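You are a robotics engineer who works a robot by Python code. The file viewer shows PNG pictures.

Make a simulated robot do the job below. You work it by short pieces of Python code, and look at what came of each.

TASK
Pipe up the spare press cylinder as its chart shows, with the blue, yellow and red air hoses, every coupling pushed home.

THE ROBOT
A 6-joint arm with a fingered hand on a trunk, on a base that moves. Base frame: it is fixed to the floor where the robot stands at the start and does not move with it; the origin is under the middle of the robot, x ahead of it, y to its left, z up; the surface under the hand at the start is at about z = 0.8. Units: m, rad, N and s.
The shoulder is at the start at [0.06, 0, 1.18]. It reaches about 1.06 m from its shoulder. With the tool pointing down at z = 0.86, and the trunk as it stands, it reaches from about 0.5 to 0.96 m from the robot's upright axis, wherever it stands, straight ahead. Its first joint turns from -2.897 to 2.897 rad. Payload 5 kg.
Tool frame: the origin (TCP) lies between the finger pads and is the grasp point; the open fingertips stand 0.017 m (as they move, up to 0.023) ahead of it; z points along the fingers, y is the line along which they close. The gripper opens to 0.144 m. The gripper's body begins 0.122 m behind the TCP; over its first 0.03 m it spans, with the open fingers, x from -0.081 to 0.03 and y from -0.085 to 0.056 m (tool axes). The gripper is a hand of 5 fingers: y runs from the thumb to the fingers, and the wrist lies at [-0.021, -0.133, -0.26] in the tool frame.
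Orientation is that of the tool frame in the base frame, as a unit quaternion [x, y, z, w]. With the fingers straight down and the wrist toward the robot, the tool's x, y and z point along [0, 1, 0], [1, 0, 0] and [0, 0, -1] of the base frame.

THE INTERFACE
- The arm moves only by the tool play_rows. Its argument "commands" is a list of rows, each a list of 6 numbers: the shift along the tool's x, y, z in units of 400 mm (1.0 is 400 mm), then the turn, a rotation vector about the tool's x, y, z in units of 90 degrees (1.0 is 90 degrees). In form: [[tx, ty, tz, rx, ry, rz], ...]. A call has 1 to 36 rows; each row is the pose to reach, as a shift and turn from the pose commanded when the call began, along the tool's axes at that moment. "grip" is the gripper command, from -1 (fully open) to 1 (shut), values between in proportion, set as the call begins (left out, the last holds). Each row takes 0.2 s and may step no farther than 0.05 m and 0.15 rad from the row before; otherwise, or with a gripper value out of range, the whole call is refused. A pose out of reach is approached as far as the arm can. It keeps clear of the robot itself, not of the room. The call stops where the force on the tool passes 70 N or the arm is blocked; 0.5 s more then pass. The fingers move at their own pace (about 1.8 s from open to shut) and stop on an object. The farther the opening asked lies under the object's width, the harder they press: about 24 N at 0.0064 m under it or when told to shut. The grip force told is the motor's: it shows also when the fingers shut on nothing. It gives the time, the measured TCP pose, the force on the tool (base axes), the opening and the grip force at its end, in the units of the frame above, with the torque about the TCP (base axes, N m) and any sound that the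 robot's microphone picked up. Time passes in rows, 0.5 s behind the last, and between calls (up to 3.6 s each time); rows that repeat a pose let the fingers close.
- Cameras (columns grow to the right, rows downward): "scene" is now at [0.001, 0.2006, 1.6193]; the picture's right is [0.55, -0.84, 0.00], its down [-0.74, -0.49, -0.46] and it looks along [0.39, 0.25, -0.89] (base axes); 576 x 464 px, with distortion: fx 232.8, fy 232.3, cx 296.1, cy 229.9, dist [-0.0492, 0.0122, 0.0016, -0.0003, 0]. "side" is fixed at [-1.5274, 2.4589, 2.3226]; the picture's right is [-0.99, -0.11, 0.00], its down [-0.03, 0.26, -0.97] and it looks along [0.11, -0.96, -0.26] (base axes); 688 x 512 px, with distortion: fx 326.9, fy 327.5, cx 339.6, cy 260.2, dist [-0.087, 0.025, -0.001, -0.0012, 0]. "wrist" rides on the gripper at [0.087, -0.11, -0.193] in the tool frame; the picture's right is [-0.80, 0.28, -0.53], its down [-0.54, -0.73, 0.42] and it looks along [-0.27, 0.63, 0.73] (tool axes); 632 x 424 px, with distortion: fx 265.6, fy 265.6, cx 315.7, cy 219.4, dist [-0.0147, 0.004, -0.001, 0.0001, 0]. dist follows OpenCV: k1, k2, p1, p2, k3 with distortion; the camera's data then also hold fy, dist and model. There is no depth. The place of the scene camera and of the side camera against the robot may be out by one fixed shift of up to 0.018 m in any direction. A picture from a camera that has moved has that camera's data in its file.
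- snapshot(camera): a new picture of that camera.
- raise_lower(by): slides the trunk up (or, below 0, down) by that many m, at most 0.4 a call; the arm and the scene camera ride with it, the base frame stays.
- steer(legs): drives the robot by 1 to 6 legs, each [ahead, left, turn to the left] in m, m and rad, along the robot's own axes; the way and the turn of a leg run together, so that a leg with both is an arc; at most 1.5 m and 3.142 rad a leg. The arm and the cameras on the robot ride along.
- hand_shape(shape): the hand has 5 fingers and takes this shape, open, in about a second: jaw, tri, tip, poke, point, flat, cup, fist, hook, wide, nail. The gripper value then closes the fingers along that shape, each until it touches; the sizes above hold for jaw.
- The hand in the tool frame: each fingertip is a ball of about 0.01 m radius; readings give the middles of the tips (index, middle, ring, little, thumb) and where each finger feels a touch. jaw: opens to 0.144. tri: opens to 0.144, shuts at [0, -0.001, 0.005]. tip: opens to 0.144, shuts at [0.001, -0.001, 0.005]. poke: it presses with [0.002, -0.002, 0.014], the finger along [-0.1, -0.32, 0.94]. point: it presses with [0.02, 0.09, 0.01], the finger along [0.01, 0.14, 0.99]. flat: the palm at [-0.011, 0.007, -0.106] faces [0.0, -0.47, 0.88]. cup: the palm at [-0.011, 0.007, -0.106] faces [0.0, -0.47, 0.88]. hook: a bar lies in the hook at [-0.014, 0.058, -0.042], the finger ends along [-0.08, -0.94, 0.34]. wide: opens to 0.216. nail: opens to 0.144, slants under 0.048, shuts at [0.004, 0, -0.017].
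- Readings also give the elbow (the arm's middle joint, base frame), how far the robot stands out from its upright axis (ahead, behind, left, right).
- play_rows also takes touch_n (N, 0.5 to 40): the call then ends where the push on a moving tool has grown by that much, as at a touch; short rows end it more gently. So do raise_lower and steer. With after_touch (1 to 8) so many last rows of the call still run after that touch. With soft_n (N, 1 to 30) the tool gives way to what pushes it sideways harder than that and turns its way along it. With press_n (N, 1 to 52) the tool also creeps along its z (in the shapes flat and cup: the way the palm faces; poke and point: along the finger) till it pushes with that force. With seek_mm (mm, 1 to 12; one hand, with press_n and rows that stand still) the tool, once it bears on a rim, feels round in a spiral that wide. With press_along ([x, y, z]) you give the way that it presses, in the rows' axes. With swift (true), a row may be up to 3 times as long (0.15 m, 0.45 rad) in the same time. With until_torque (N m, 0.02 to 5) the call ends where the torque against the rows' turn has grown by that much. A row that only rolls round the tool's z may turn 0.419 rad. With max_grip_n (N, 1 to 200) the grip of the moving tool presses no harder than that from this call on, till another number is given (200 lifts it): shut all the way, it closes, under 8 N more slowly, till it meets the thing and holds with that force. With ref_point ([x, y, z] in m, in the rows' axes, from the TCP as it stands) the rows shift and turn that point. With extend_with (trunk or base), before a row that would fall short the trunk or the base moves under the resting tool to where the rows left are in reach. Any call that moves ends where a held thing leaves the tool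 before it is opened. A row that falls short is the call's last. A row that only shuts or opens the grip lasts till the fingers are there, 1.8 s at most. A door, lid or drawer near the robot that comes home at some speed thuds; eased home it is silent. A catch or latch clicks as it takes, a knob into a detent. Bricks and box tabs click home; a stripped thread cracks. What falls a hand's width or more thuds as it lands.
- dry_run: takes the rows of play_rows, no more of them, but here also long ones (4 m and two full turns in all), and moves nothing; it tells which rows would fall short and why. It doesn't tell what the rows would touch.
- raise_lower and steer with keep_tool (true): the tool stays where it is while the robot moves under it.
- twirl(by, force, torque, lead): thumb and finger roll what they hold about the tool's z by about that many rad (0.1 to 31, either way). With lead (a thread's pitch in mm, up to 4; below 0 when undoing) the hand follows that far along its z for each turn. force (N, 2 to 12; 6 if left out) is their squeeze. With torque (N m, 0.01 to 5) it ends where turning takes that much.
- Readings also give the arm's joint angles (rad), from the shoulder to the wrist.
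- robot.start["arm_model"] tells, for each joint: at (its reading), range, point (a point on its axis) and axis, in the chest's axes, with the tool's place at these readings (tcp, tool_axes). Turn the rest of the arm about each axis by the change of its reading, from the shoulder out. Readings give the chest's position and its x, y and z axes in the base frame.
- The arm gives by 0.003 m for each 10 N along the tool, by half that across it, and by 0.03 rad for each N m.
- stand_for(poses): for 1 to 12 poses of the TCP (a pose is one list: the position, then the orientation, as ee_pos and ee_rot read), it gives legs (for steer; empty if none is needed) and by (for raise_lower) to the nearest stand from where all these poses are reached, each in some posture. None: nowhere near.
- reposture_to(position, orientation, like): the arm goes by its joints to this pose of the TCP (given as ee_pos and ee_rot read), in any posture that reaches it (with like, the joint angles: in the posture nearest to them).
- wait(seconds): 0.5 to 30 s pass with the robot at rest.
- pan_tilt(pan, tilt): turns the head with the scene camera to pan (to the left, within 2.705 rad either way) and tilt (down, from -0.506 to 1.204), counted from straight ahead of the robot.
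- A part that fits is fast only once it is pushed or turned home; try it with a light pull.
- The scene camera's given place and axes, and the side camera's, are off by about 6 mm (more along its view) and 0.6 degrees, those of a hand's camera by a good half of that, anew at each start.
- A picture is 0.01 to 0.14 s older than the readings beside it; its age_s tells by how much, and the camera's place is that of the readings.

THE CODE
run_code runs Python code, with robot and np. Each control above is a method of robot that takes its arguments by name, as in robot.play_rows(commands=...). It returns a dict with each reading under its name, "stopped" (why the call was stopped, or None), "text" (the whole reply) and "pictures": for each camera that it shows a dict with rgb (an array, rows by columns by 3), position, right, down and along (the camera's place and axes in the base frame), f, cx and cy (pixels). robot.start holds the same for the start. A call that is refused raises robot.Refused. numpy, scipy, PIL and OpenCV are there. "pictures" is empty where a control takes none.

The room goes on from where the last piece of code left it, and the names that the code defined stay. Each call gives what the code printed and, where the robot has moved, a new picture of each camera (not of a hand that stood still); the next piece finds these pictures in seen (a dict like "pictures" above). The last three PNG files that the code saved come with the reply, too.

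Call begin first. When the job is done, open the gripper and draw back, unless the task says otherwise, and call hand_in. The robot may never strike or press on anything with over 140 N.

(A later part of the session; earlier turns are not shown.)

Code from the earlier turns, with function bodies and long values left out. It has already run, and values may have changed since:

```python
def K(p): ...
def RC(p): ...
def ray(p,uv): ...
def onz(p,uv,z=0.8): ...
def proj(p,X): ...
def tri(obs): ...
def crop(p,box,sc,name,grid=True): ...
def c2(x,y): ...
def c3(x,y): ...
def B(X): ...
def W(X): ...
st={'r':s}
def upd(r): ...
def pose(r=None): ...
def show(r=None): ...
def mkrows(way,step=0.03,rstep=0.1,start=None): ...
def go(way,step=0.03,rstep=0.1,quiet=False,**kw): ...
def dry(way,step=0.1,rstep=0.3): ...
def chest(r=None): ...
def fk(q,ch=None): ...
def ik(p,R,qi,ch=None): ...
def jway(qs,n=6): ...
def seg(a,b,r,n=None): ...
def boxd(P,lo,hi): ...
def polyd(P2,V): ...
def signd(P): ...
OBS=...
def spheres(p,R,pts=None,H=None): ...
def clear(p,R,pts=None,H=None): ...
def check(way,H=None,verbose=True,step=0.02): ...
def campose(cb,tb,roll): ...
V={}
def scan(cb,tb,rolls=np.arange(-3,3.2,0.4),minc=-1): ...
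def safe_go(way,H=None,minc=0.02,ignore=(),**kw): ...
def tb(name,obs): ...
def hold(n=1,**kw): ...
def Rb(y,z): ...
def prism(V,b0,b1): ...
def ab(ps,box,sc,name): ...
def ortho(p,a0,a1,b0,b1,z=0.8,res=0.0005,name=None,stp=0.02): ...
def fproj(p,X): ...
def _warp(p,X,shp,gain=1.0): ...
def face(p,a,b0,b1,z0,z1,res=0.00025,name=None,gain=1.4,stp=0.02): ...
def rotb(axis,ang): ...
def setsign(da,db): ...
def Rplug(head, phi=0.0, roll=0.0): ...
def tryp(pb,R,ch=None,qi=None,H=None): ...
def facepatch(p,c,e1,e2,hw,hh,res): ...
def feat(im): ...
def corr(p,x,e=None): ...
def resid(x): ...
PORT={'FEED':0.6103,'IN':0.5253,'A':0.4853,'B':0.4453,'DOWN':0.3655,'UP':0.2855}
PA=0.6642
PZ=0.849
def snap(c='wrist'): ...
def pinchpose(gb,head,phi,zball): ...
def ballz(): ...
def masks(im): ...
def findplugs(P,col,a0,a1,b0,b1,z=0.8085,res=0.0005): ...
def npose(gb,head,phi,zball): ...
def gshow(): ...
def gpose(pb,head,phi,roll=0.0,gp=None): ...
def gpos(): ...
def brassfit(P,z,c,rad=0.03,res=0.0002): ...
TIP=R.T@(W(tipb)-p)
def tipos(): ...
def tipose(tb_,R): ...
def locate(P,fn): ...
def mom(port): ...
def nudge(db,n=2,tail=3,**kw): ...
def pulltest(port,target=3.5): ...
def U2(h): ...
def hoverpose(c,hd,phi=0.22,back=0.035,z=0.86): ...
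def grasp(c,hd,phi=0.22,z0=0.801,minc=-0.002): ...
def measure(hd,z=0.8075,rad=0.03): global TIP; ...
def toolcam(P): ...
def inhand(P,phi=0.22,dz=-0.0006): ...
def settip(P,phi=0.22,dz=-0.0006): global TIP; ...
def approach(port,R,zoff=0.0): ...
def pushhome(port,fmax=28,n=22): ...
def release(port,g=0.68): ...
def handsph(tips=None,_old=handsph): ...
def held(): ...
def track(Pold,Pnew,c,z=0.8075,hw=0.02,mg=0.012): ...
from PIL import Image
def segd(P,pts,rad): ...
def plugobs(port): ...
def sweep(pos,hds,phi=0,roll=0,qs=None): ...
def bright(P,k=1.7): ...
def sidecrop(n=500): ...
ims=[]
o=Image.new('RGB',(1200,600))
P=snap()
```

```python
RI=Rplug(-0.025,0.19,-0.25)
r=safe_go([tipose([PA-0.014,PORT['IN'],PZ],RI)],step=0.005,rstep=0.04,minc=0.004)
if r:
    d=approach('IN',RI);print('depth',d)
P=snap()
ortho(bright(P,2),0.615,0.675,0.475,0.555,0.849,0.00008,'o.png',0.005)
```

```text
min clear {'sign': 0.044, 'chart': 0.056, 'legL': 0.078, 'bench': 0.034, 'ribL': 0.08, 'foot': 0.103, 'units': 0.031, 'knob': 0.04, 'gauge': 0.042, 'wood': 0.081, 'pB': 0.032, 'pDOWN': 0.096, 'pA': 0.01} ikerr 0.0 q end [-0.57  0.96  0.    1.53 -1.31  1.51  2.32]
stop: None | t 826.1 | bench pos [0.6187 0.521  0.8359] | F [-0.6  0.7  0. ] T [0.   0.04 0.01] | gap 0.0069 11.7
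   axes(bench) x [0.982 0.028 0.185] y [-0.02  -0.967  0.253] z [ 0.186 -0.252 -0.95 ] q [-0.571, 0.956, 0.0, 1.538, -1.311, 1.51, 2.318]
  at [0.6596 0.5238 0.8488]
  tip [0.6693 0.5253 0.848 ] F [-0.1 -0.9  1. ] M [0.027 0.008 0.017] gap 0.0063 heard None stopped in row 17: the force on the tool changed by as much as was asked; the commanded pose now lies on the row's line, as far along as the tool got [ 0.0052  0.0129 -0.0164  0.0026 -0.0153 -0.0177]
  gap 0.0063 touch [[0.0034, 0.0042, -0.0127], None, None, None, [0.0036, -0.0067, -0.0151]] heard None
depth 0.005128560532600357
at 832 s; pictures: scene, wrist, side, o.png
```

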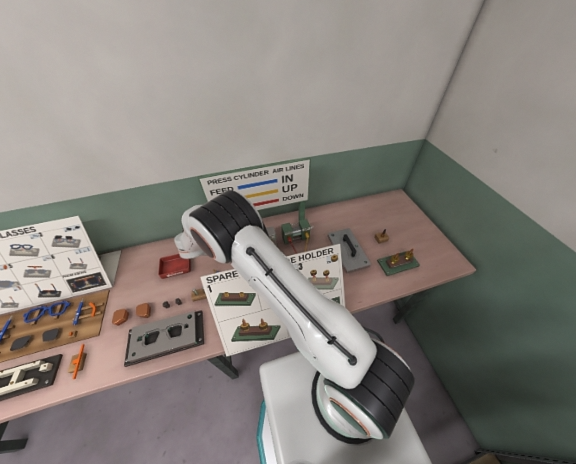

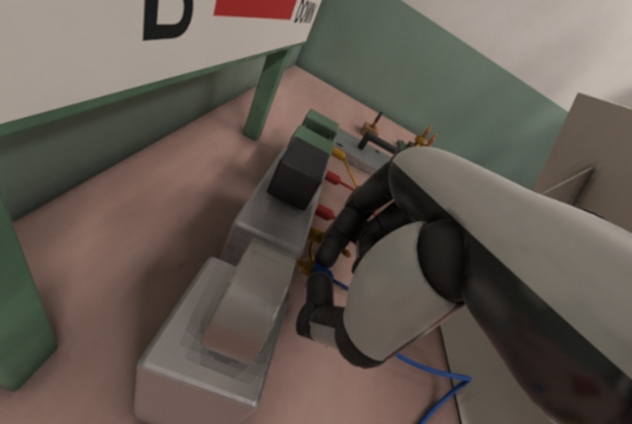

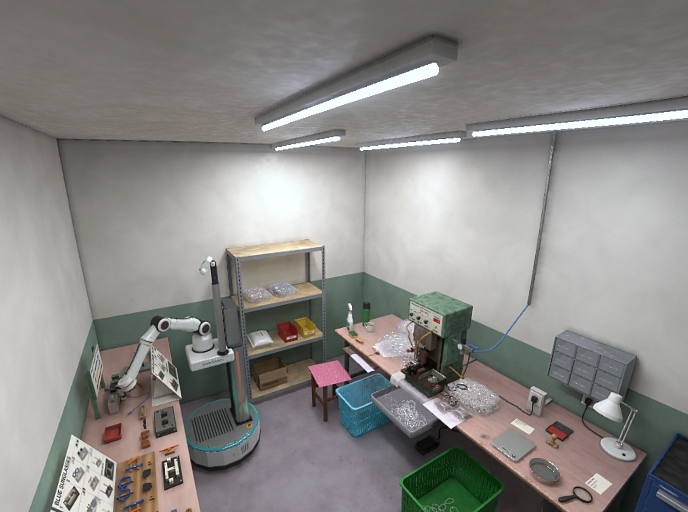

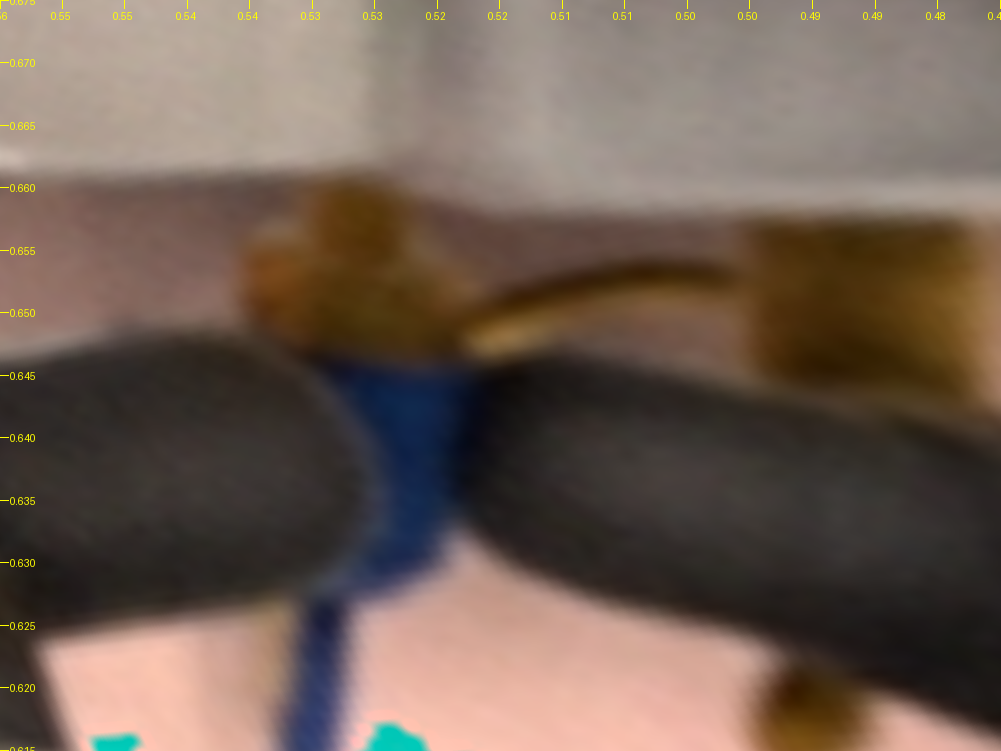

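```python
nudge([0.002,0,0.0004]);mom('IN')
hold(5,grip=1,max_grip_n=20);gshow()
h=pushhome('IN');print('heard',h);gshow()
if h:
    P=pulltest('IN')
else: P=snap()
ortho(bright(P,2.0),0.615,0.675,0.475,0.555,0.849,0.00008,'o.png',0.005)
```

```text
tip [0.6697 0.5242 0.8494] F [-5.6 -0.7  0.5] M [ 0.038  0.025 -0.023] gap 0.0064 heard None None [ 0.0052  0.0129 -0.0164  0.0026 -0.0153 -0.0177]
  gap 0.006 touch [[0.0037, 0.006, -0.0136], None, None, None, [0.0022, -0.0068, -0.0135]] heard None
  tip [0.6695 0.524  0.8497] F [-6.  -0.9  0.9] M [-0.021 -0.031 -0.001] gap 0.006 heard None None [ 0.0056  0.0124 -0.0161  0.003  -0.0142 -0.0184]
  tip [0.6701 0.5239 0.8494] F [-10.1  -0.5   2.7] M [-0.049  0.032 -0.071] gap 0.006 heard None None [ 0.0056  0.0124 -0.0161  0.003  -0.0142 -0.0184]
  tip [0.6706 0.5258 0.8495] F [-10.1  -1.    3.6] M [-0.008  0.069 -0.036] gap 0.006 heard None None [ 0.0056  0.0124 -0.0161  0.003  -0.0142 -0.0184]
  tip [0.6706 0.5262 0.8504] F [-10.   -1.8   1.2] M [ 0.015 -0.001  0.011] gap 0.0059 heard None None [ 0.0056  0.0124 -0.0161  0.003  -0.0142 -0.0184]
  tip [0.6737 0.526  0.8498] F [-8.4 -0.2  1.8] M [ 0.006  0.078 -0.01 ] gap 0.0061 heard None None [ 0.0056  0.0124 -0.0161  0.003  -0.0142 -0.0184]
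  tip [0.6739 0.5258 0.8502] F [-9.5  0.3  1.5] M [ 0.004  0.    -0.041] gap 0.0061 heard None None [ 0.0056  0.0124 -0.0161  0.003  -0.0142 -0.0184]
  tip [0.6727 0.5258 0.8511] F [-9.5 -0.2  0.3] M [0.019 0.    0.032] gap 0.0061 heard None None [ 0.0056  0.0124 -0.0161  0.0036 -0.0144 -0.0182]
  tip [0.6749 0.527  0.8511] F [-14.8   0.    3.3] M [-0.015  0.065 -0.008] gap 0.0062 heard None None [ 0.0056  0.0124 -0.0161  0.0036 -0.0144 -0.0182]
  tip [0.6755 0.5271 0.8514] F [-13.9   1.5   2. ] M [ 0.002  0.045 -0.079] gap 0.0062 heard None None [ 0.0056  0.0124 -0.0161  0.0031 -0.0137 -0.0175]
  tip [0.6737 0.5271 0.8508] F [-12.3  -0.6   1.9] M [-0.013  0.03   0.036] gap 0.0063 heard None None [ 0.0056  0.0124 -0.0161  0.0043 -0.0134 -0.0184]
  tip [0.6759 0.5258 0.8528] F [-14.2  -0.3   0.6] M [-0.034 -0.013 -0.038] gap 0.0063 heard None None [ 0.0056  0.0124 -0.0161  0.0028 -0.0137 -0.018 ]
  tip [0.6766 0.5261 0.8509] F [-16.8  -0.2   1.7] M [ 0.034  0.015 -0.035] gap 0.0062 heard None None [ 0.0056  0.0124 -0.0161  0.0028 -0.0137 -0.018 ]
  tip [0.6773 0.5271 0.851 ] F [-16.7  -0.2   0.8] M [ 0.021  0.068 -0.027] gap 0.0062 heard None None [ 0.0048  0.0126 -0.0157  0.0044 -0.014  -0.0178]
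  tip [0.6799 0.5278 0.8535] F [-13.6  -0.9   1.2] M [ 0.014 -0.046  0.022] gap 0.0061 heard snap None [ 0.0048  0.0126 -0.0157  0.0044 -0.014  -0.0178]
heard snap
  gap 0.0061 touch [[0.004, 0.0062, -0.0131], None, None, None, [0.004, -0.0057, -0.0115]] heard snap
  tip [0.6799 0.5278 0.8535] F [-13.6  -0.9   1.2] M [ 0.014 -0.046  0.022] gap 0.0061 heard snap None [ 0.0048  0.0126 -0.0157  0.0044 -0.014  -0.0178]
  tip [0.6775 0.5276 0.8534] F [-5.7 -0.7  0.1] M [-0.014 -0.052  0.018] gap 0.0055 heard None None [ 0.0066  0.0124 -0.0167  0.0045 -0.0147 -0.0176]
  tip [0.6769 0.5275 0.8538] F [ 0.5 -0.5 -1.8] M [0.021 0.016 0.022] gap 0.0045 heard None None [ 0.0066  0.0124 -0.0167  0.0061 -0.0143 -0.0181]
  tip [0.6784 0.5287 0.8523] F [ 5.2 -0.2 -1.2] M [-0.007  0.027  0.014] gap 0.0045 heard None None [ 0.0066  0.0124 -0.0167  0.0061 -0.0143 -0.0181]
  tip [0.6784 0.5287 0.8522] F [ 2.9 -0.1  0.1] M [-0.02   0.062  0.036] gap 0.0045 heard None None [ 0.0066  0.0124 -0.0167  0.0061 -0.0143 -0.0181]
at 853 s; pictures: scene, wrist, side, o.png
```

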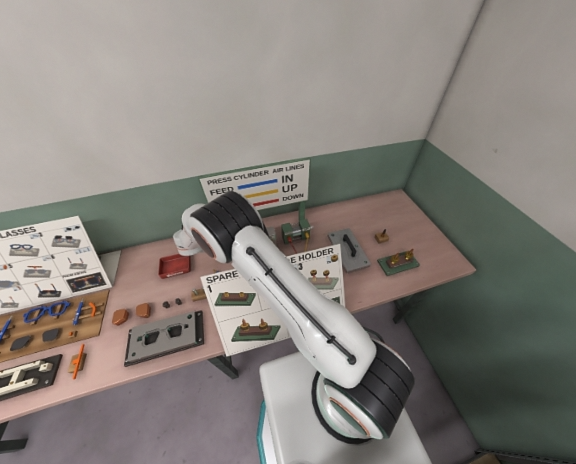

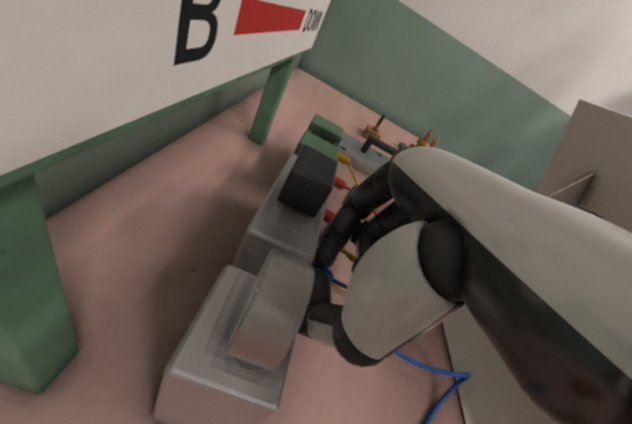

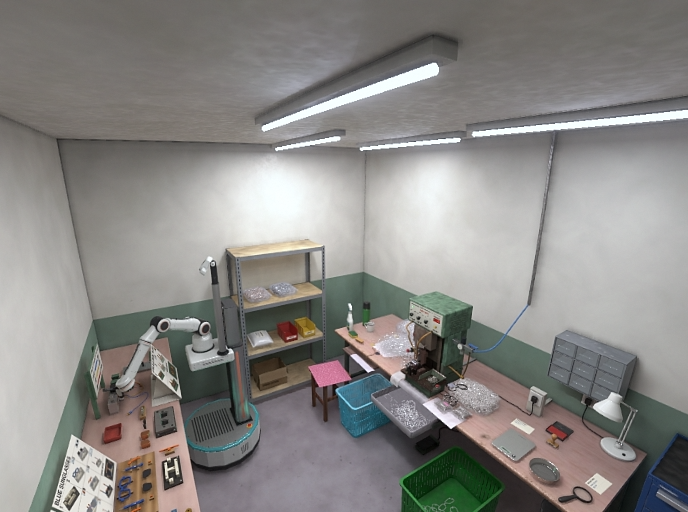

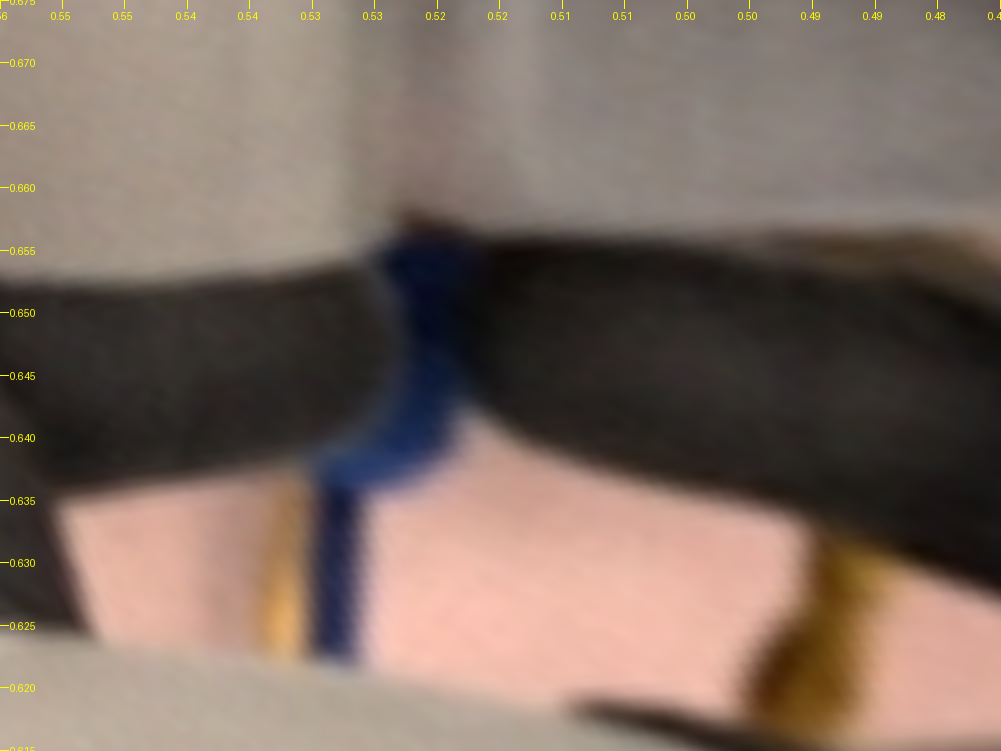

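```python
P=release('IN',0.70);gshow();OBS['pIN']=plugobs('IN')
r=safe_go([gpose([0.595,0.57,0.94],0,0.1),gpose([0.58,0.655,0.95],0.1,0.0)],step=0.015,minc=0.01)
hold(3,grip=0.66)
P=snap();Image.fromarray(P['rgb']).resize((1264,848),Image.LANCZOS).save('w.png');V['b3']=P
ortho(bright(P,1.3),0.48,0.70,0.45,0.80,0.8078,0.0003,'o.png',0.01)
print(findplugs(P,'blue',0.45,0.66,0.56,0.85))
sidecrop(700).save('s.png')
```

```text
gap 0.0219 touch None heard None
stop: None | t 858.0 | bench pos [0.6088 0.5235 0.8891] | F [-0.5  0.3 -0.4] T [ 0.   -0.03  0.02] | gap 0.0219 0.0
   axes(bench) x [0.982 0.017 0.186] y [-0.03  -0.969  0.246] z [ 0.184 -0.247 -0.951] q [-0.581, 0.829, 0.0, 1.606, -1.302, 1.562, 2.262]
  gap 0.0219 touch None heard None
min clear {'sign': 0.065, 'chart': 0.067, 'legL': 0.129, 'bench': 0.095, 'ribL': 0.081, 'foot': 0.141, 'units': 0.05, 'knob': 0.056, 'gauge': 0.056, 'wood': 0.089, 'tray': 0.146, 'pB': 0.083, 'pDOWN': 0.135, 'pA': 0.061, 'pIN': 0.057} ikerr 0.0 q end [-0.68  0.75  0.    1.46 -1.03  1.62  1.9 ]
stop: None | t 860.6 | bench pos [0.5765 0.6535 0.9358] | F [ 0.1  0.2 -0.2] T [-0.02  0.   -0.02] | gap 0.0218 0.0
   axes(bench) x [ 0.995  0.097 -0.002] y [ 0.097 -0.995 -0.001] z [-0.002  0.001 -1.   ] q [-0.672, 0.749, 0.0, 1.459, -1.025, 1.621, 1.897]
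[(array([0.592 , 0.6826]), 0.6625059855493617, 239)]
at 861 s; pictures: scene, wrist, side, w.png, o.png, s.png
```

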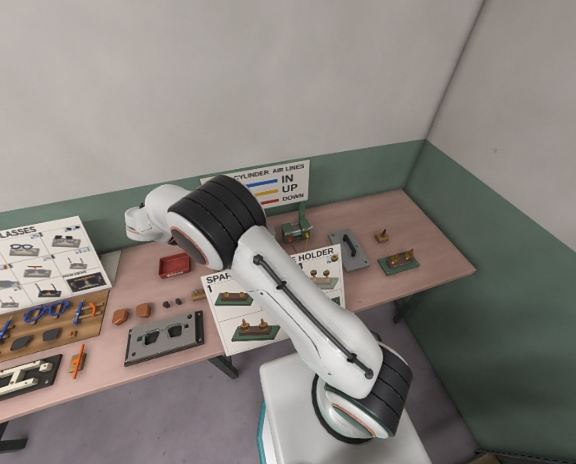

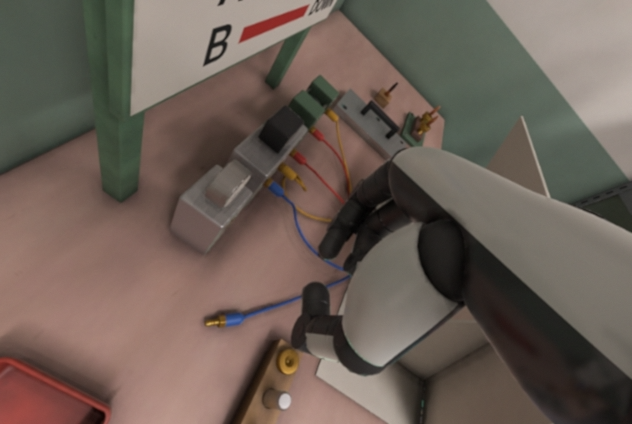

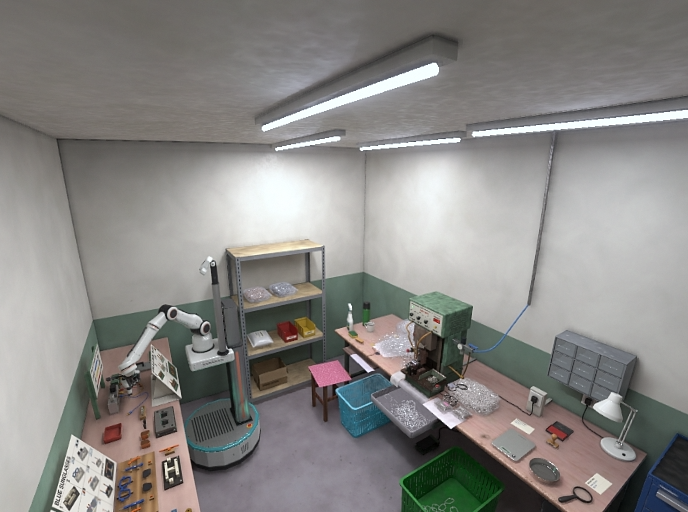

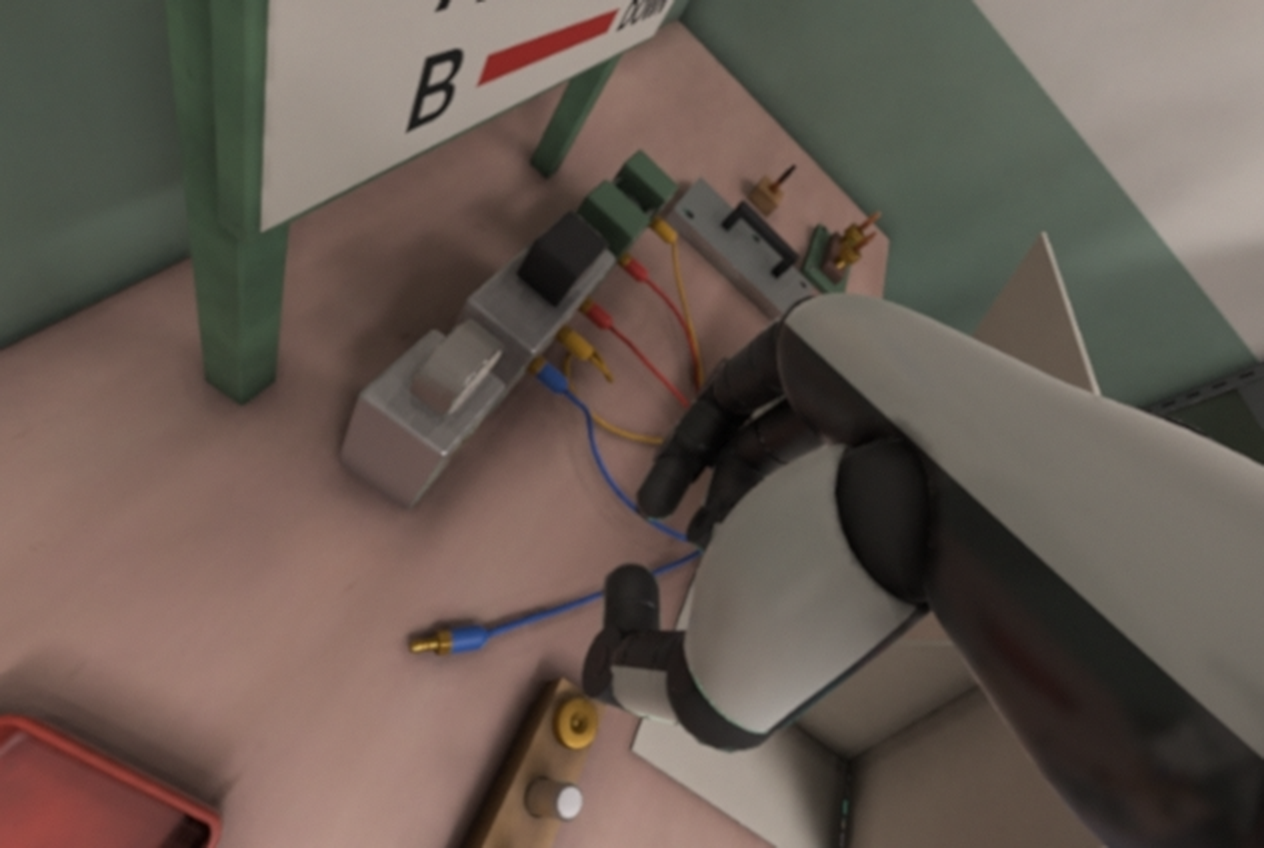

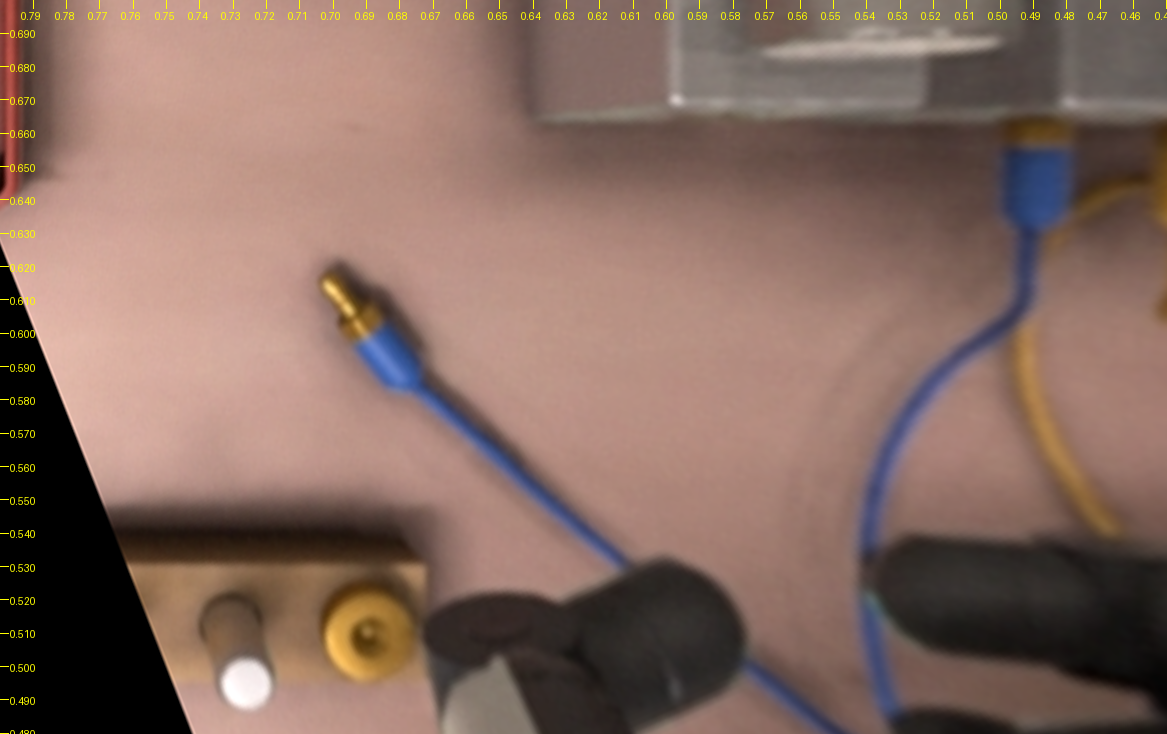

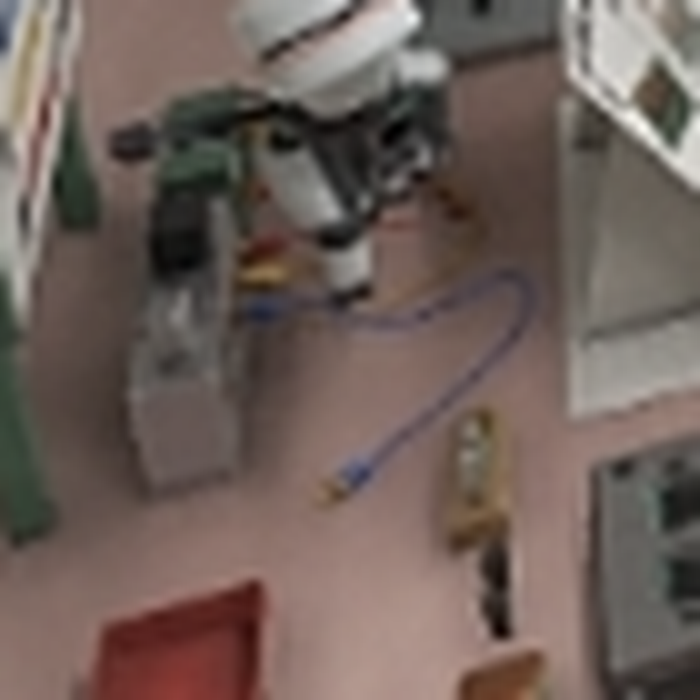

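```python
tipC=np.array([0.6168,0.7035]);hdC=0.68;cC=tipC-0.0285*U2(hdC);print(cC)
for hd in (0.55,0.62,0.68):
  for ph in (0,0.16):
    for z in (0.809,0.87):
        p_,R_=gpose([cC[0],cC[1],z],hd,ph);q_,e_=ik(p_,R_,np.array(st['r']['joint angles']));c_=clear(p_,R_,fk(q_)[2]);print(hd,ph,z,q_.round(2),round(e_,4),{k:round(v,3) for k,v in c_.items() if v<0.05 and k!='bench'})
```

```text
[0.5946 0.6856]
0.55 0 0.809 [-0.72  0.94  0.    1.53 -1.11  1.14  2.  ] 0.0 {'sign': 0.041, 'units': 0.019, 'gauge': 0.037, 'wood': 0.006}
0.55 0 0.87 [-0.72  0.82  0.    1.57 -1.1   1.21  1.91] 0.0 {'units': 0.022, 'gauge': 0.03, 'wood': 0.02}
0.55 0.16 0.809 [-0.73  0.89  0.    1.68 -1.24  0.98  2.32] 0.0 {'sign': 0.017, 'units': 0.023, 'gauge': 0.044, 'wood': -0.001}
0.55 0.16 0.87 [-0.73  0.76  0.    1.72 -1.19  1.04  2.21] 0.0 {'sign': 0.042, 'units': 0.025, 'gauge': 0.034, 'wood': 0.019}
0.62 0 0.809 [-0.72  0.92  0.    1.57 -1.14  1.09  2.  ] 0.0 {'sign': 0.036, 'units': 0.015, 'gauge': 0.035, 'wood': 0.003}
0.62 0 0.87 [-0.72  0.8   0.    1.61 -1.12  1.16  1.9 ] 0.0 {'units': 0.018, 'gauge': 0.026, 'wood': 0.018}
0.62 0.16 0.809 [-0.73  0.87  0.    1.71 -1.28  0.93  2.33] 0.0 {'sign': 0.009, 'units': 0.019, 'gauge': 0.041, 'wood': -0.003}
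0.62 0.16 0.87 [-0.73  0.74  0.    1.75 -1.23  0.99  2.21] 0.0 {'sign': 0.034, 'units': 0.022, 'gauge': 0.03, 'wood': 0.017}
0.68 0 0.809 [-0.72  0.91  0.    1.6  -1.17  1.04  2.  ] 0.0 {'sign': 0.031, 'units': 0.012, 'gauge': 0.033, 'wood': 0.001}
0.68 0 0.87 [-0.72  0.78  0.    1.64 -1.14  1.11  1.9 ] 0.0 {'units': 0.015, 'gauge': 0.023, 'wood': 0.016}
0.68 0.16 0.809 [-0.72  0.86  0.    1.74 -1.32  0.88  2.34] 0.0 {'sign': 0.001, 'units': 0.016, 'gauge': 0.038, 'wood': -0.005}
0.68 0.16 0.87 [-0.72  0.72  0.    1.78 -1.25  0.94  2.21] 0.0 {'sign': 0.028, 'units': 0.019, 'gauge': 0.027, 'wood': 0.015}
at 861 s; pictures: none, as the robot has not moved
```

```python
OBS['wood']=lambda P:np.minimum(boxd(P,(0.495,0.672,0.8),(0.538,0.805,0.825)),boxd(P,(0.503,0.675,0.8),(0.529,0.80,0.862)))
for hd in (0.55,0.62,0.68):
    for z in (0.809,0.84):
        p_,R_=gpose([cC[0],cC[1],z],hd,0);q_,e_=ik(p_,R_,np.array(st['r']['joint angles']));c_=clear(p_,R_,fk(q_)[2]);print(hd,z,{k:round(v,3) for k,v in c_.items() if v<0.05 and k!='bench'})
for ph in (0,0.08,0.16,0.22):
    for hd in (0,-0.06):
        p_,R_=gpose([PA+0.014-0.029,PORT['FEED'],PZ],hd,ph,0);q_,e_=ik(p_,R_,np.array(st['r']['joint angles']));c_=clear(p_,R_,fk(q_)[2]);print(ph,hd,q_.round(2),{k:round(v,3) for k,v in c_.items() if v<0.05})
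r=safe_go([hoverpose(cC,0.62,0.0,0.015,0.885)],step=0.012,minc=0.012)
P=snap();Image.fromarray(P['rgb']).resize((1264,848),Image.LANCZOS).save('w.png');V['b4']=P
ortho(bright(P,1.3),0.52,0.64,0.64,0.78,0.8078,0.00015,'o.png',0.01)
print(findplugs(P,'blue',0.45,0.66,0.56,0.85))
```

```text
0.55 0.809 {'sign': 0.041, 'units': 0.019, 'gauge': 0.037, 'wood': 0.013}
0.55 0.84 {'units': 0.019, 'gauge': 0.031, 'wood': 0.019}
0.62 0.809 {'sign': 0.036, 'units': 0.015, 'gauge': 0.035, 'wood': 0.01}
0.62 0.84 {'units': 0.015, 'gauge': 0.028, 'wood': 0.017}
0.68 0.809 {'sign': 0.031, 'units': 0.012, 'gauge': 0.033, 'wood': 0.008}
0.68 0.84 {'sign': 0.046, 'units': 0.012, 'gauge': 0.025, 'wood': 0.015}
0 0 [-0.55  1.03  0.    1.23 -1.02  1.56  1.94] {'chart': 0.038, 'bench': 0.039, 'units': -0.002, 'knob': 0.025, 'gauge': -0.005, 'pA': 0.045, 'pIN': 0.013}
0 -0.06 [-0.55  1.05  0.    1.19 -1.01  1.61  1.95] {'chart': 0.031, 'bench': 0.039, 'units': 0.001, 'knob': 0.027, 'gauge': -0.003, 'pA': 0.045, 'pIN': 0.013}
0.08 0 [-0.57  0.99  0.    1.31 -1.03  1.46  2.07] {'chart': 0.044, 'bench': 0.039, 'units': 0.001, 'knob': 0.026, 'gauge': 0.002, 'pA': 0.045, 'pIN': 0.014}
0.08 -0.06 [-0.56  1.01  0.    1.27 -1.02  1.51  2.08] {'chart': 0.037, 'bench': 0.039, 'units': 0.003, 'knob': 0.029, 'gauge': 0.004, 'pA': 0.045, 'pIN': 0.014}
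0.16 0 [-0.58  0.96  0.    1.39 -1.06  1.38  2.21] {'bench': 0.039, 'units': 0.003, 'knob': 0.028, 'gauge': 0.01, 'pA': 0.045, 'pIN': 0.014}
0.16 -0.06 [-0.58  0.98  0.    1.34 -1.05  1.44  2.21] {'chart': 0.046, 'bench': 0.039, 'units': 0.003, 'knob': 0.03, 'gauge': 0.011, 'pA': 0.045, 'pIN': 0.014}
0.22 0 [-0.6   0.94  0.    1.44 -1.09  1.33  2.31] {'bench': 0.039, 'units': 0.004, 'knob': 0.029, 'gauge': 0.015, 'pA': 0.045, 'pIN': 0.014}
0.22 -0.06 [-0.6   0.96  0.    1.39 -1.08  1.38  2.31] {'bench': 0.039, 'units': 0.003, 'knob': 0.032, 'gauge': 0.016, 'pA': 0.045, 'pIN': 0.014}
min clear {'sign': 0.052, 'chart': 0.121, 'legL': 0.128, 'bench': 0.075, 'ribL': 0.083, 'foot': 0.113, 'units': 0.036, 'knob': 0.104, 'gauge': 0.038, 'wood': 0.025, 'jig': 0.098, 'tray': 0.109, 'tlegL': 0.134, 'pA': 0.133, 'pIN': 0.099} ikerr 0.0 q end [-0.72  0.74  0.    1.67 -1.12  1.15  1.91]
stop: None | t 863.7 | bench pos [0.5793 0.673  0.8729] | F [0.6 0.2 0.2] T [ 0.04 -0.   -0.02] | gap 0.0231 0.0
   axes(bench) x [ 0.813  0.582 -0.002] y [ 0.582 -0.813 -0.001] z [-0.002  0.    -1.   ] q [-0.716, 0.737, 0.0, 1.676, -1.115, 1.15, 1.904]
[(array([0.5931, 0.6827]), 0.6686793780567105, 252)]
at 864 s; pictures: scene, wrist, side, w.png, o.png
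```

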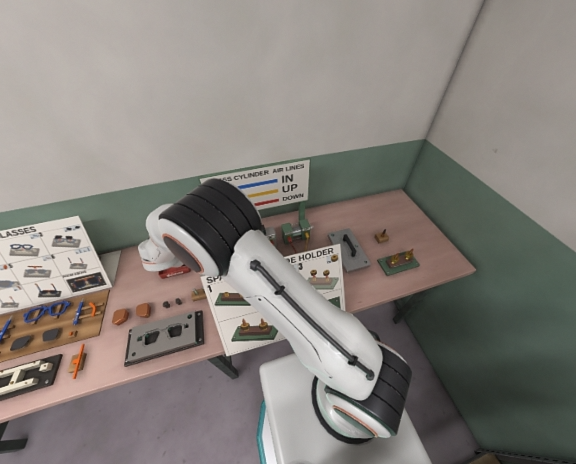

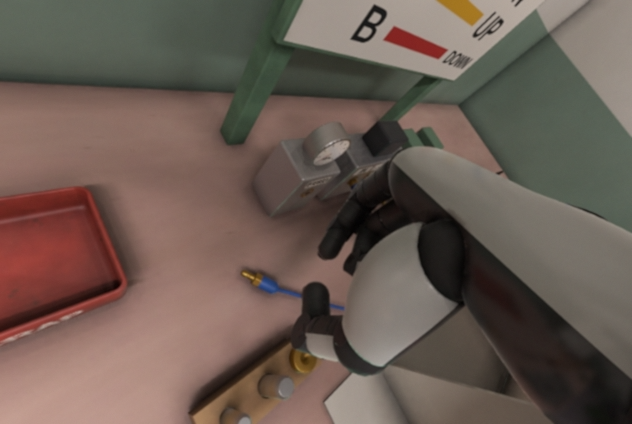

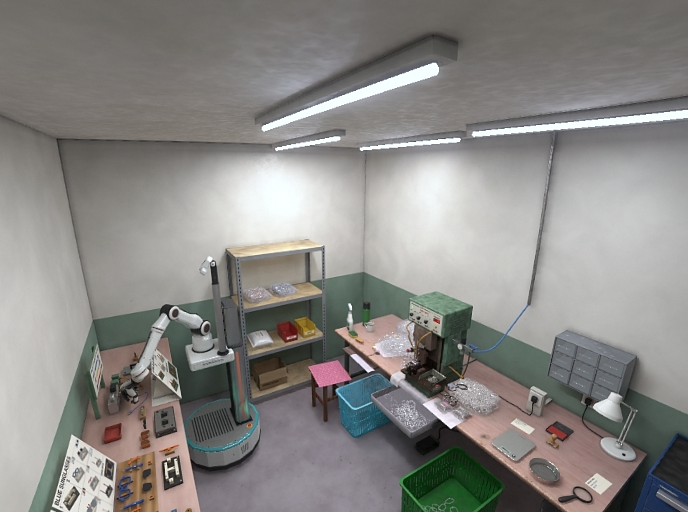

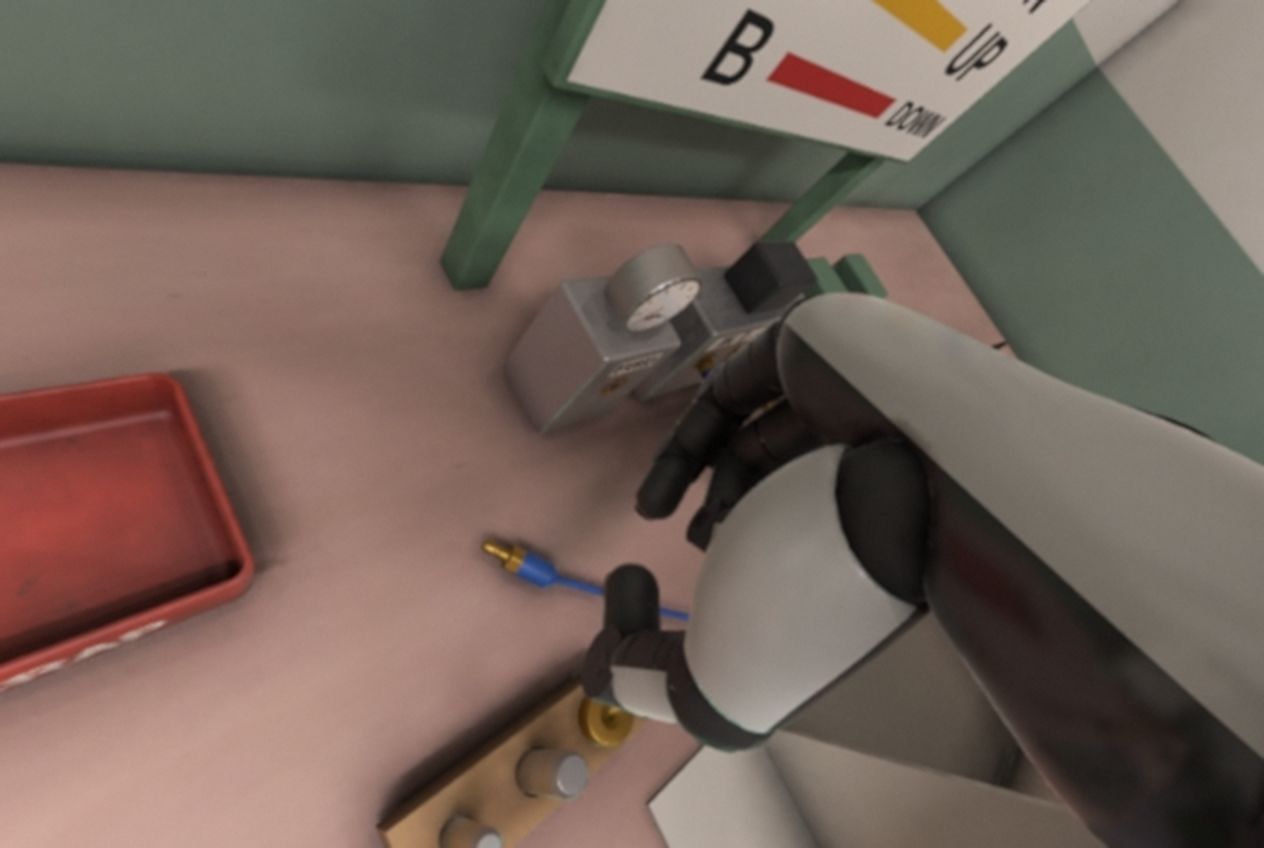

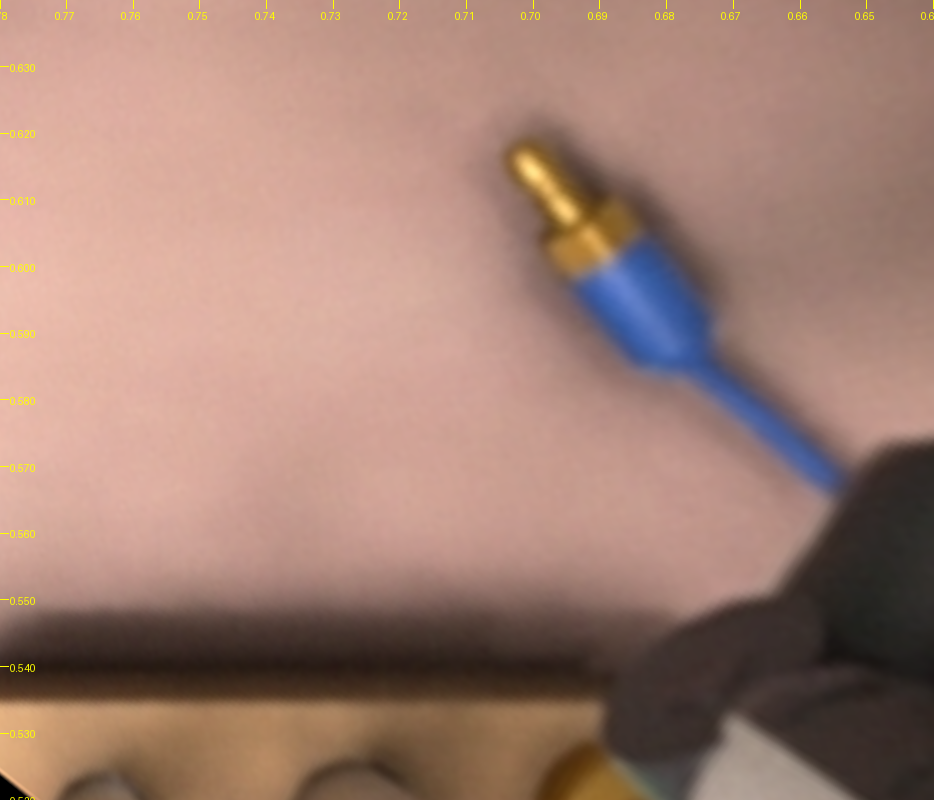

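```python
tipC=np.array([0.6182,0.7028]);hdC=0.663;cC=tipC-0.0285*U2(hdC);print(cC)
ok=grasp(cC,0.645,0.0);print(ok)
if ok:
    hold(3,grip=1,max_grip_n=8);hold(3,grip=1,max_grip_n=10);gshow()
    g=gpos();go([gpose([g[0],g[1],0.83],0.645,0)],step=0.004,quiet=True);gshow()
P=snap();Image.fromarray(inhand(P,0.0)[1]).save('o.png')
Image.fromarray(P['rgb']).resize((1264,848),Image.LANCZOS).save('w.png')
```

```text
[0.5957 0.6853]
min clear {'sign': 0.048, 'chart': 0.113, 'legL': 0.114, 'bench': 0.026, 'ribL': 0.09, 'foot': 0.098, 'units': 0.013, 'knob': 0.111, 'gauge': 0.026, 'wood': 0.015, 'jig': 0.094, 'tray': 0.083, 'tlegL': 0.087, 'pA': 0.129, 'pIN': 0.09} ikerr 0.0 q end [-0.72  0.87  0.    1.6  -1.14  1.1   1.96]
stop: None | t 864.9 | bench pos [0.594  0.6828 0.8214] | F [0.3 0.8 0.7] T [-0.01 -0.01  0.05] | gap 0.0231 0.1
   axes(bench) x [ 0.798  0.602 -0.   ] y [ 0.602 -0.798 -0.003] z [-0.002  0.002 -1.   ] q [-0.712, 0.864, 0.0, 1.597, -1.138, 1.091, 1.951]
min clear {'sign': 0.034, 'chart': 0.115, 'legL': 0.113, 'bench': -0.001, 'ribL': 0.092, 'foot': 0.088, 'units': 0.012, 'knob': 0.118, 'gauge': 0.029, 'wood': 0.01, 'jig': 0.091, 'tray': 0.077, 'tlegL': 0.066, 'pA': 0.129, 'pIN': 0.089} ikerr 0.0 q end [-0.72  0.92  0.    1.58 -1.15  1.07  2.  ]
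 pre [0.5956 0.6842 0.8127] None
 down [0.5972 0.6846 0.8082] [[0.0091, 0.0173, -0.0056], None, None, None, None] [ 0.0546 -0.4207  2.4   ]
 shut [0.5969 0.685  0.8078] [ 0.4872 -1.0063  3.    ]
  gap 0.0093 touch [[0.0064, 0.0061, -0.0112], None, None, None, [0.0042, -0.0074, -0.0159]] heard None
True
  gap 0.008 touch [[0.0048, 0.0062, -0.0131], None, None, None, [0.0045, -0.0084, -0.0156]] heard None
  gap 0.0075 touch [[0.0029, 0.0053, -0.0133], None, None, None, [0.0036, -0.0071, -0.0146]] heard None
 tip ahead 0.0295 side 0.0035 width 0.0071 TIP [ 0.0335 -0.0045 -0.0134]
at 876 s; pictures: scene, wrist, side, o.png, w.png
```

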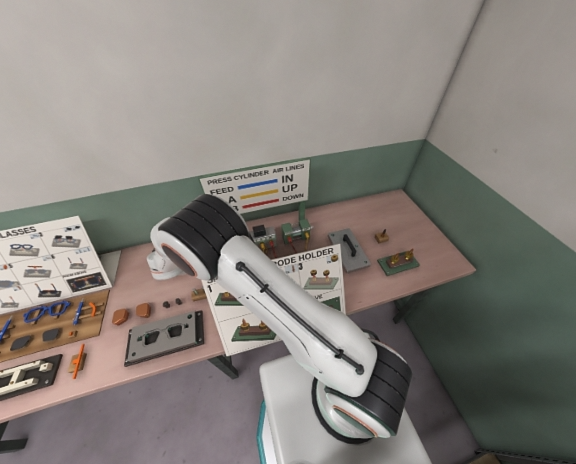

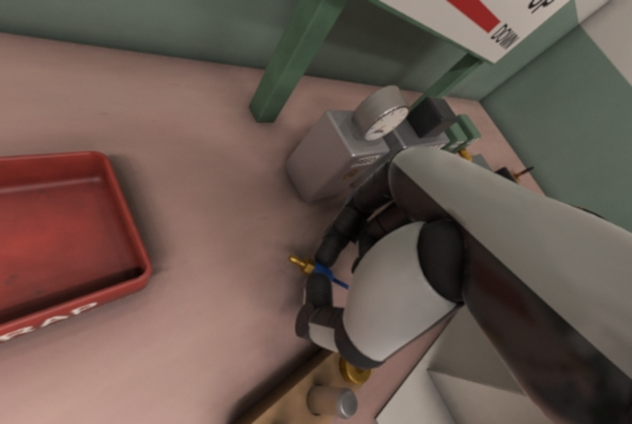

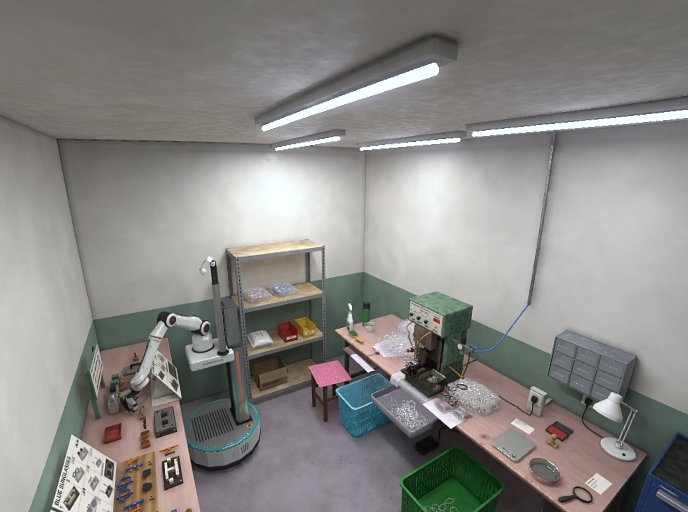

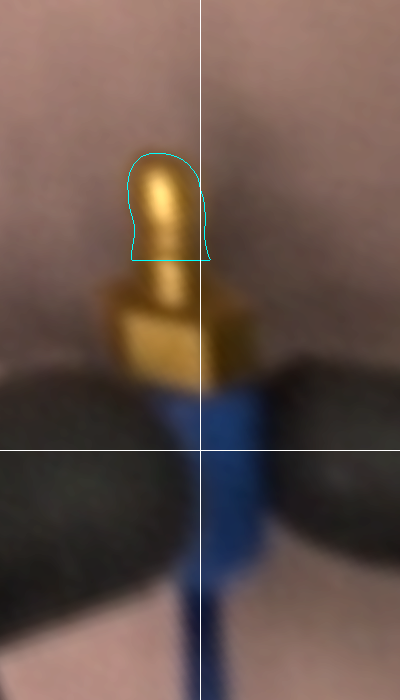

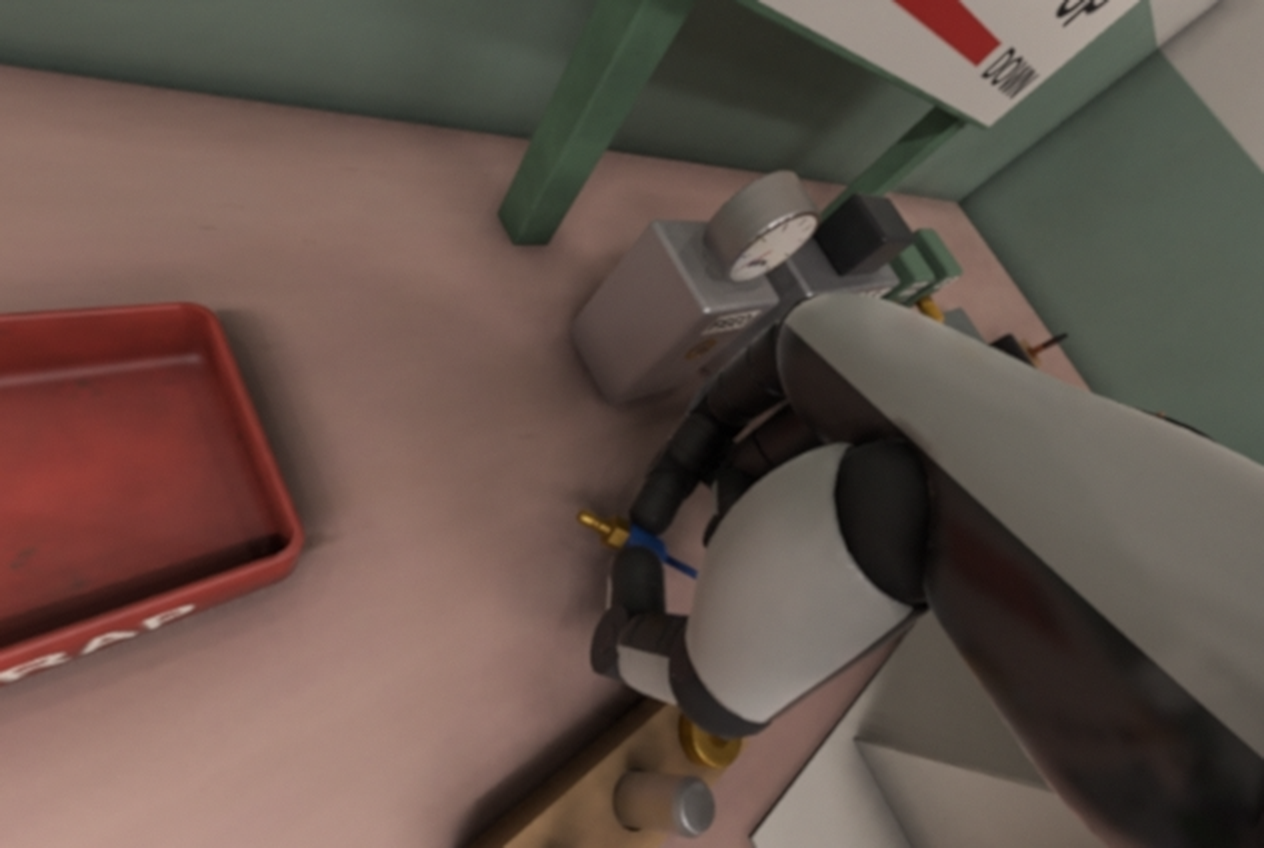

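```python
gq=[0.615,0.635]
r=safe_go([gpose([0.60,0.675,0.835],0.35,0),gpose([gq[0],gq[1],0.828],0,0)],step=0.006,rstep=0.05,minc=0.008)
mn,_,_=check([gpose([gq[0],gq[1],0.809],0,0),gpose([gq[0],gq[1],0.809],0,0.22)])
if r and min(v for k,v in mn.items() if k!='bench')>0.008:
    r=go([gpose([gq[0],gq[1],0.803],0,0)],step=0.001,touch_n=3);print(gpos())
    hold(5,press_n=3,grip=1,max_grip_n=2);gshow();print(gpos())
    r=go([gpose(gpos(),0,0.22)],rstep=0.015,press_n=3);gshow();print(gpos())
    hold(4,press_n=3,grip=1,max_grip_n=6);gshow()
    hold(4,grip=1,max_grip_n=14);gshow()
    g=gpos()
    r=go([gpose([g[0],g[1],0.835],0,0.22)],step=0.004);gshow()
P=snap();Image.fromarray(P['rgb']).resize((1264,848),Image.LANCZOS).save('w.png')
Image.fromarray(settip(P)).save('o.png');print(TIP,tipos())
```

```text
min clear {'sign': 0.049, 'chart': 0.075, 'legL': 0.091, 'bench': 0.02, 'wall': 0.13, 'ribL': 0.091, 'foot': 0.095, 'units': 0.018, 'knob': 0.074, 'gauge': 0.029, 'wood': 0.016, 'jig': 0.096, 'tray': 0.075, 'tlegL': 0.087, 'pB': 0.112, 'pA': 0.072, 'pIN': 0.034} ikerr 0.0 q end [-0.61  1.03  0.    1.28 -0.98  1.52  2.02]
stop: None | t 878.7 | bench pos [0.61   0.6349 0.8126] | F [ 0.8  0.2 -0.7] T [-0.    0.03  0.01] | gap 0.0075 10.2
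   axes(bench) x [ 1.     0.004 -0.004] y [ 0.004 -1.     0.007] z [-0.004 -0.007 -1.   ] q [-0.611, 1.033, 0.0, 1.286, -0.988, 1.525, 2.016]
min clear {'sign': 0.042, 'chart': 0.075, 'legL': 0.085, 'bench': 0.0, 'wall': 0.13, 'ribL': 0.068, 'foot': 0.073, 'units': 0.02, 'knob': 0.077, 'gauge': 0.029, 'wood': 0.027, 'jig': 0.104, 'tray': 0.087, 'tlegL': 0.103, 'pB': 0.112, 'pA': 0.073, 'pIN': 0.036} ikerr 0.0 q end [-0.66  1.    0.    1.46 -1.07  1.3   2.42]
stop: stopped in row 23: the force on the tool changed by as much as was asked; the commanded pose now lies on the row's line, as far along as the tool got | t 883.9 | bench pos [0.6114 0.6339 0.795 ] | F [0.5 0.2 2. ] T [ 0.02 -0.02  0.01] | gap 0.0076 10.2
   axes(bench) x [ 1.    -0.005 -0.002] y [-0.005 -1.    -0.001] z [-0.002  0.001 -1.   ] q [-0.606, 1.073, 0.0, 1.267, -0.976, 1.497, 2.039]
[0.6155 0.6349 0.809 ]
  gap 0.0082 touch [[0.005, 0.0067, -0.011], None, None, None, [0.0033, -0.0086, -0.0151]] heard None
[0.6159 0.635  0.8092]
stop: None | t 888.9 | bench pos [0.6153 0.6337 0.7944] | F [ 0.3 -0.7  3.3] T [-0.02  0.    0.02] | gap 0.0082 2.5
   axes(bench) x [0.976 0.001 0.218] y [ 0.001 -1.     0.001] z [ 0.218 -0.001 -0.976] q [-0.658, 0.998, 0.0, 1.457, -1.075, 1.293, 2.416]
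  gap 0.0082 touch [[0.0027, 0.0056, -0.0143], None, None, None, [0.001, -0.0089, -0.0102]] heard None
[0.6162 0.6347 0.8089]
  gap 0.0078 touch [[0.0034, 0.0048, -0.0143], None, None, None, [0.002, -0.0073, -0.0117]] heard None
  gap 0.0073 touch [[0.0043, 0.0051, -0.0142], None, None, None, [0.0028, -0.0073, -0.0145]] heard None
stop: None | t 892.5 | bench pos [0.615  0.6315 0.819 ] | F [ 0.6 -0.3 -0.1] T [ 0.05 -0.02 -0.01] | gap 0.0066 13.8
   axes(bench) x [0.976 0.001 0.22 ] y [ 0.002 -1.    -0.005] z [ 0.22   0.005 -0.975] q [-0.654, 0.941, 0.0, 1.489, -1.072, 1.307, 2.389]
  gap 0.0066 touch [[0.0041, 0.0047, -0.0137], None, None, None, [0.0044, -0.0068, -0.0156]] heard None
 tip ahead 0.029 side 0.0044 width 0.0074 TIP [ 0.0322 -0.0054 -0.0071]
[ 0.0322 -0.0037 -0.0071] [0.6448 0.6352 0.833 ]
at 893 s; pictures: scene, wrist, side, w.png, o.png
```

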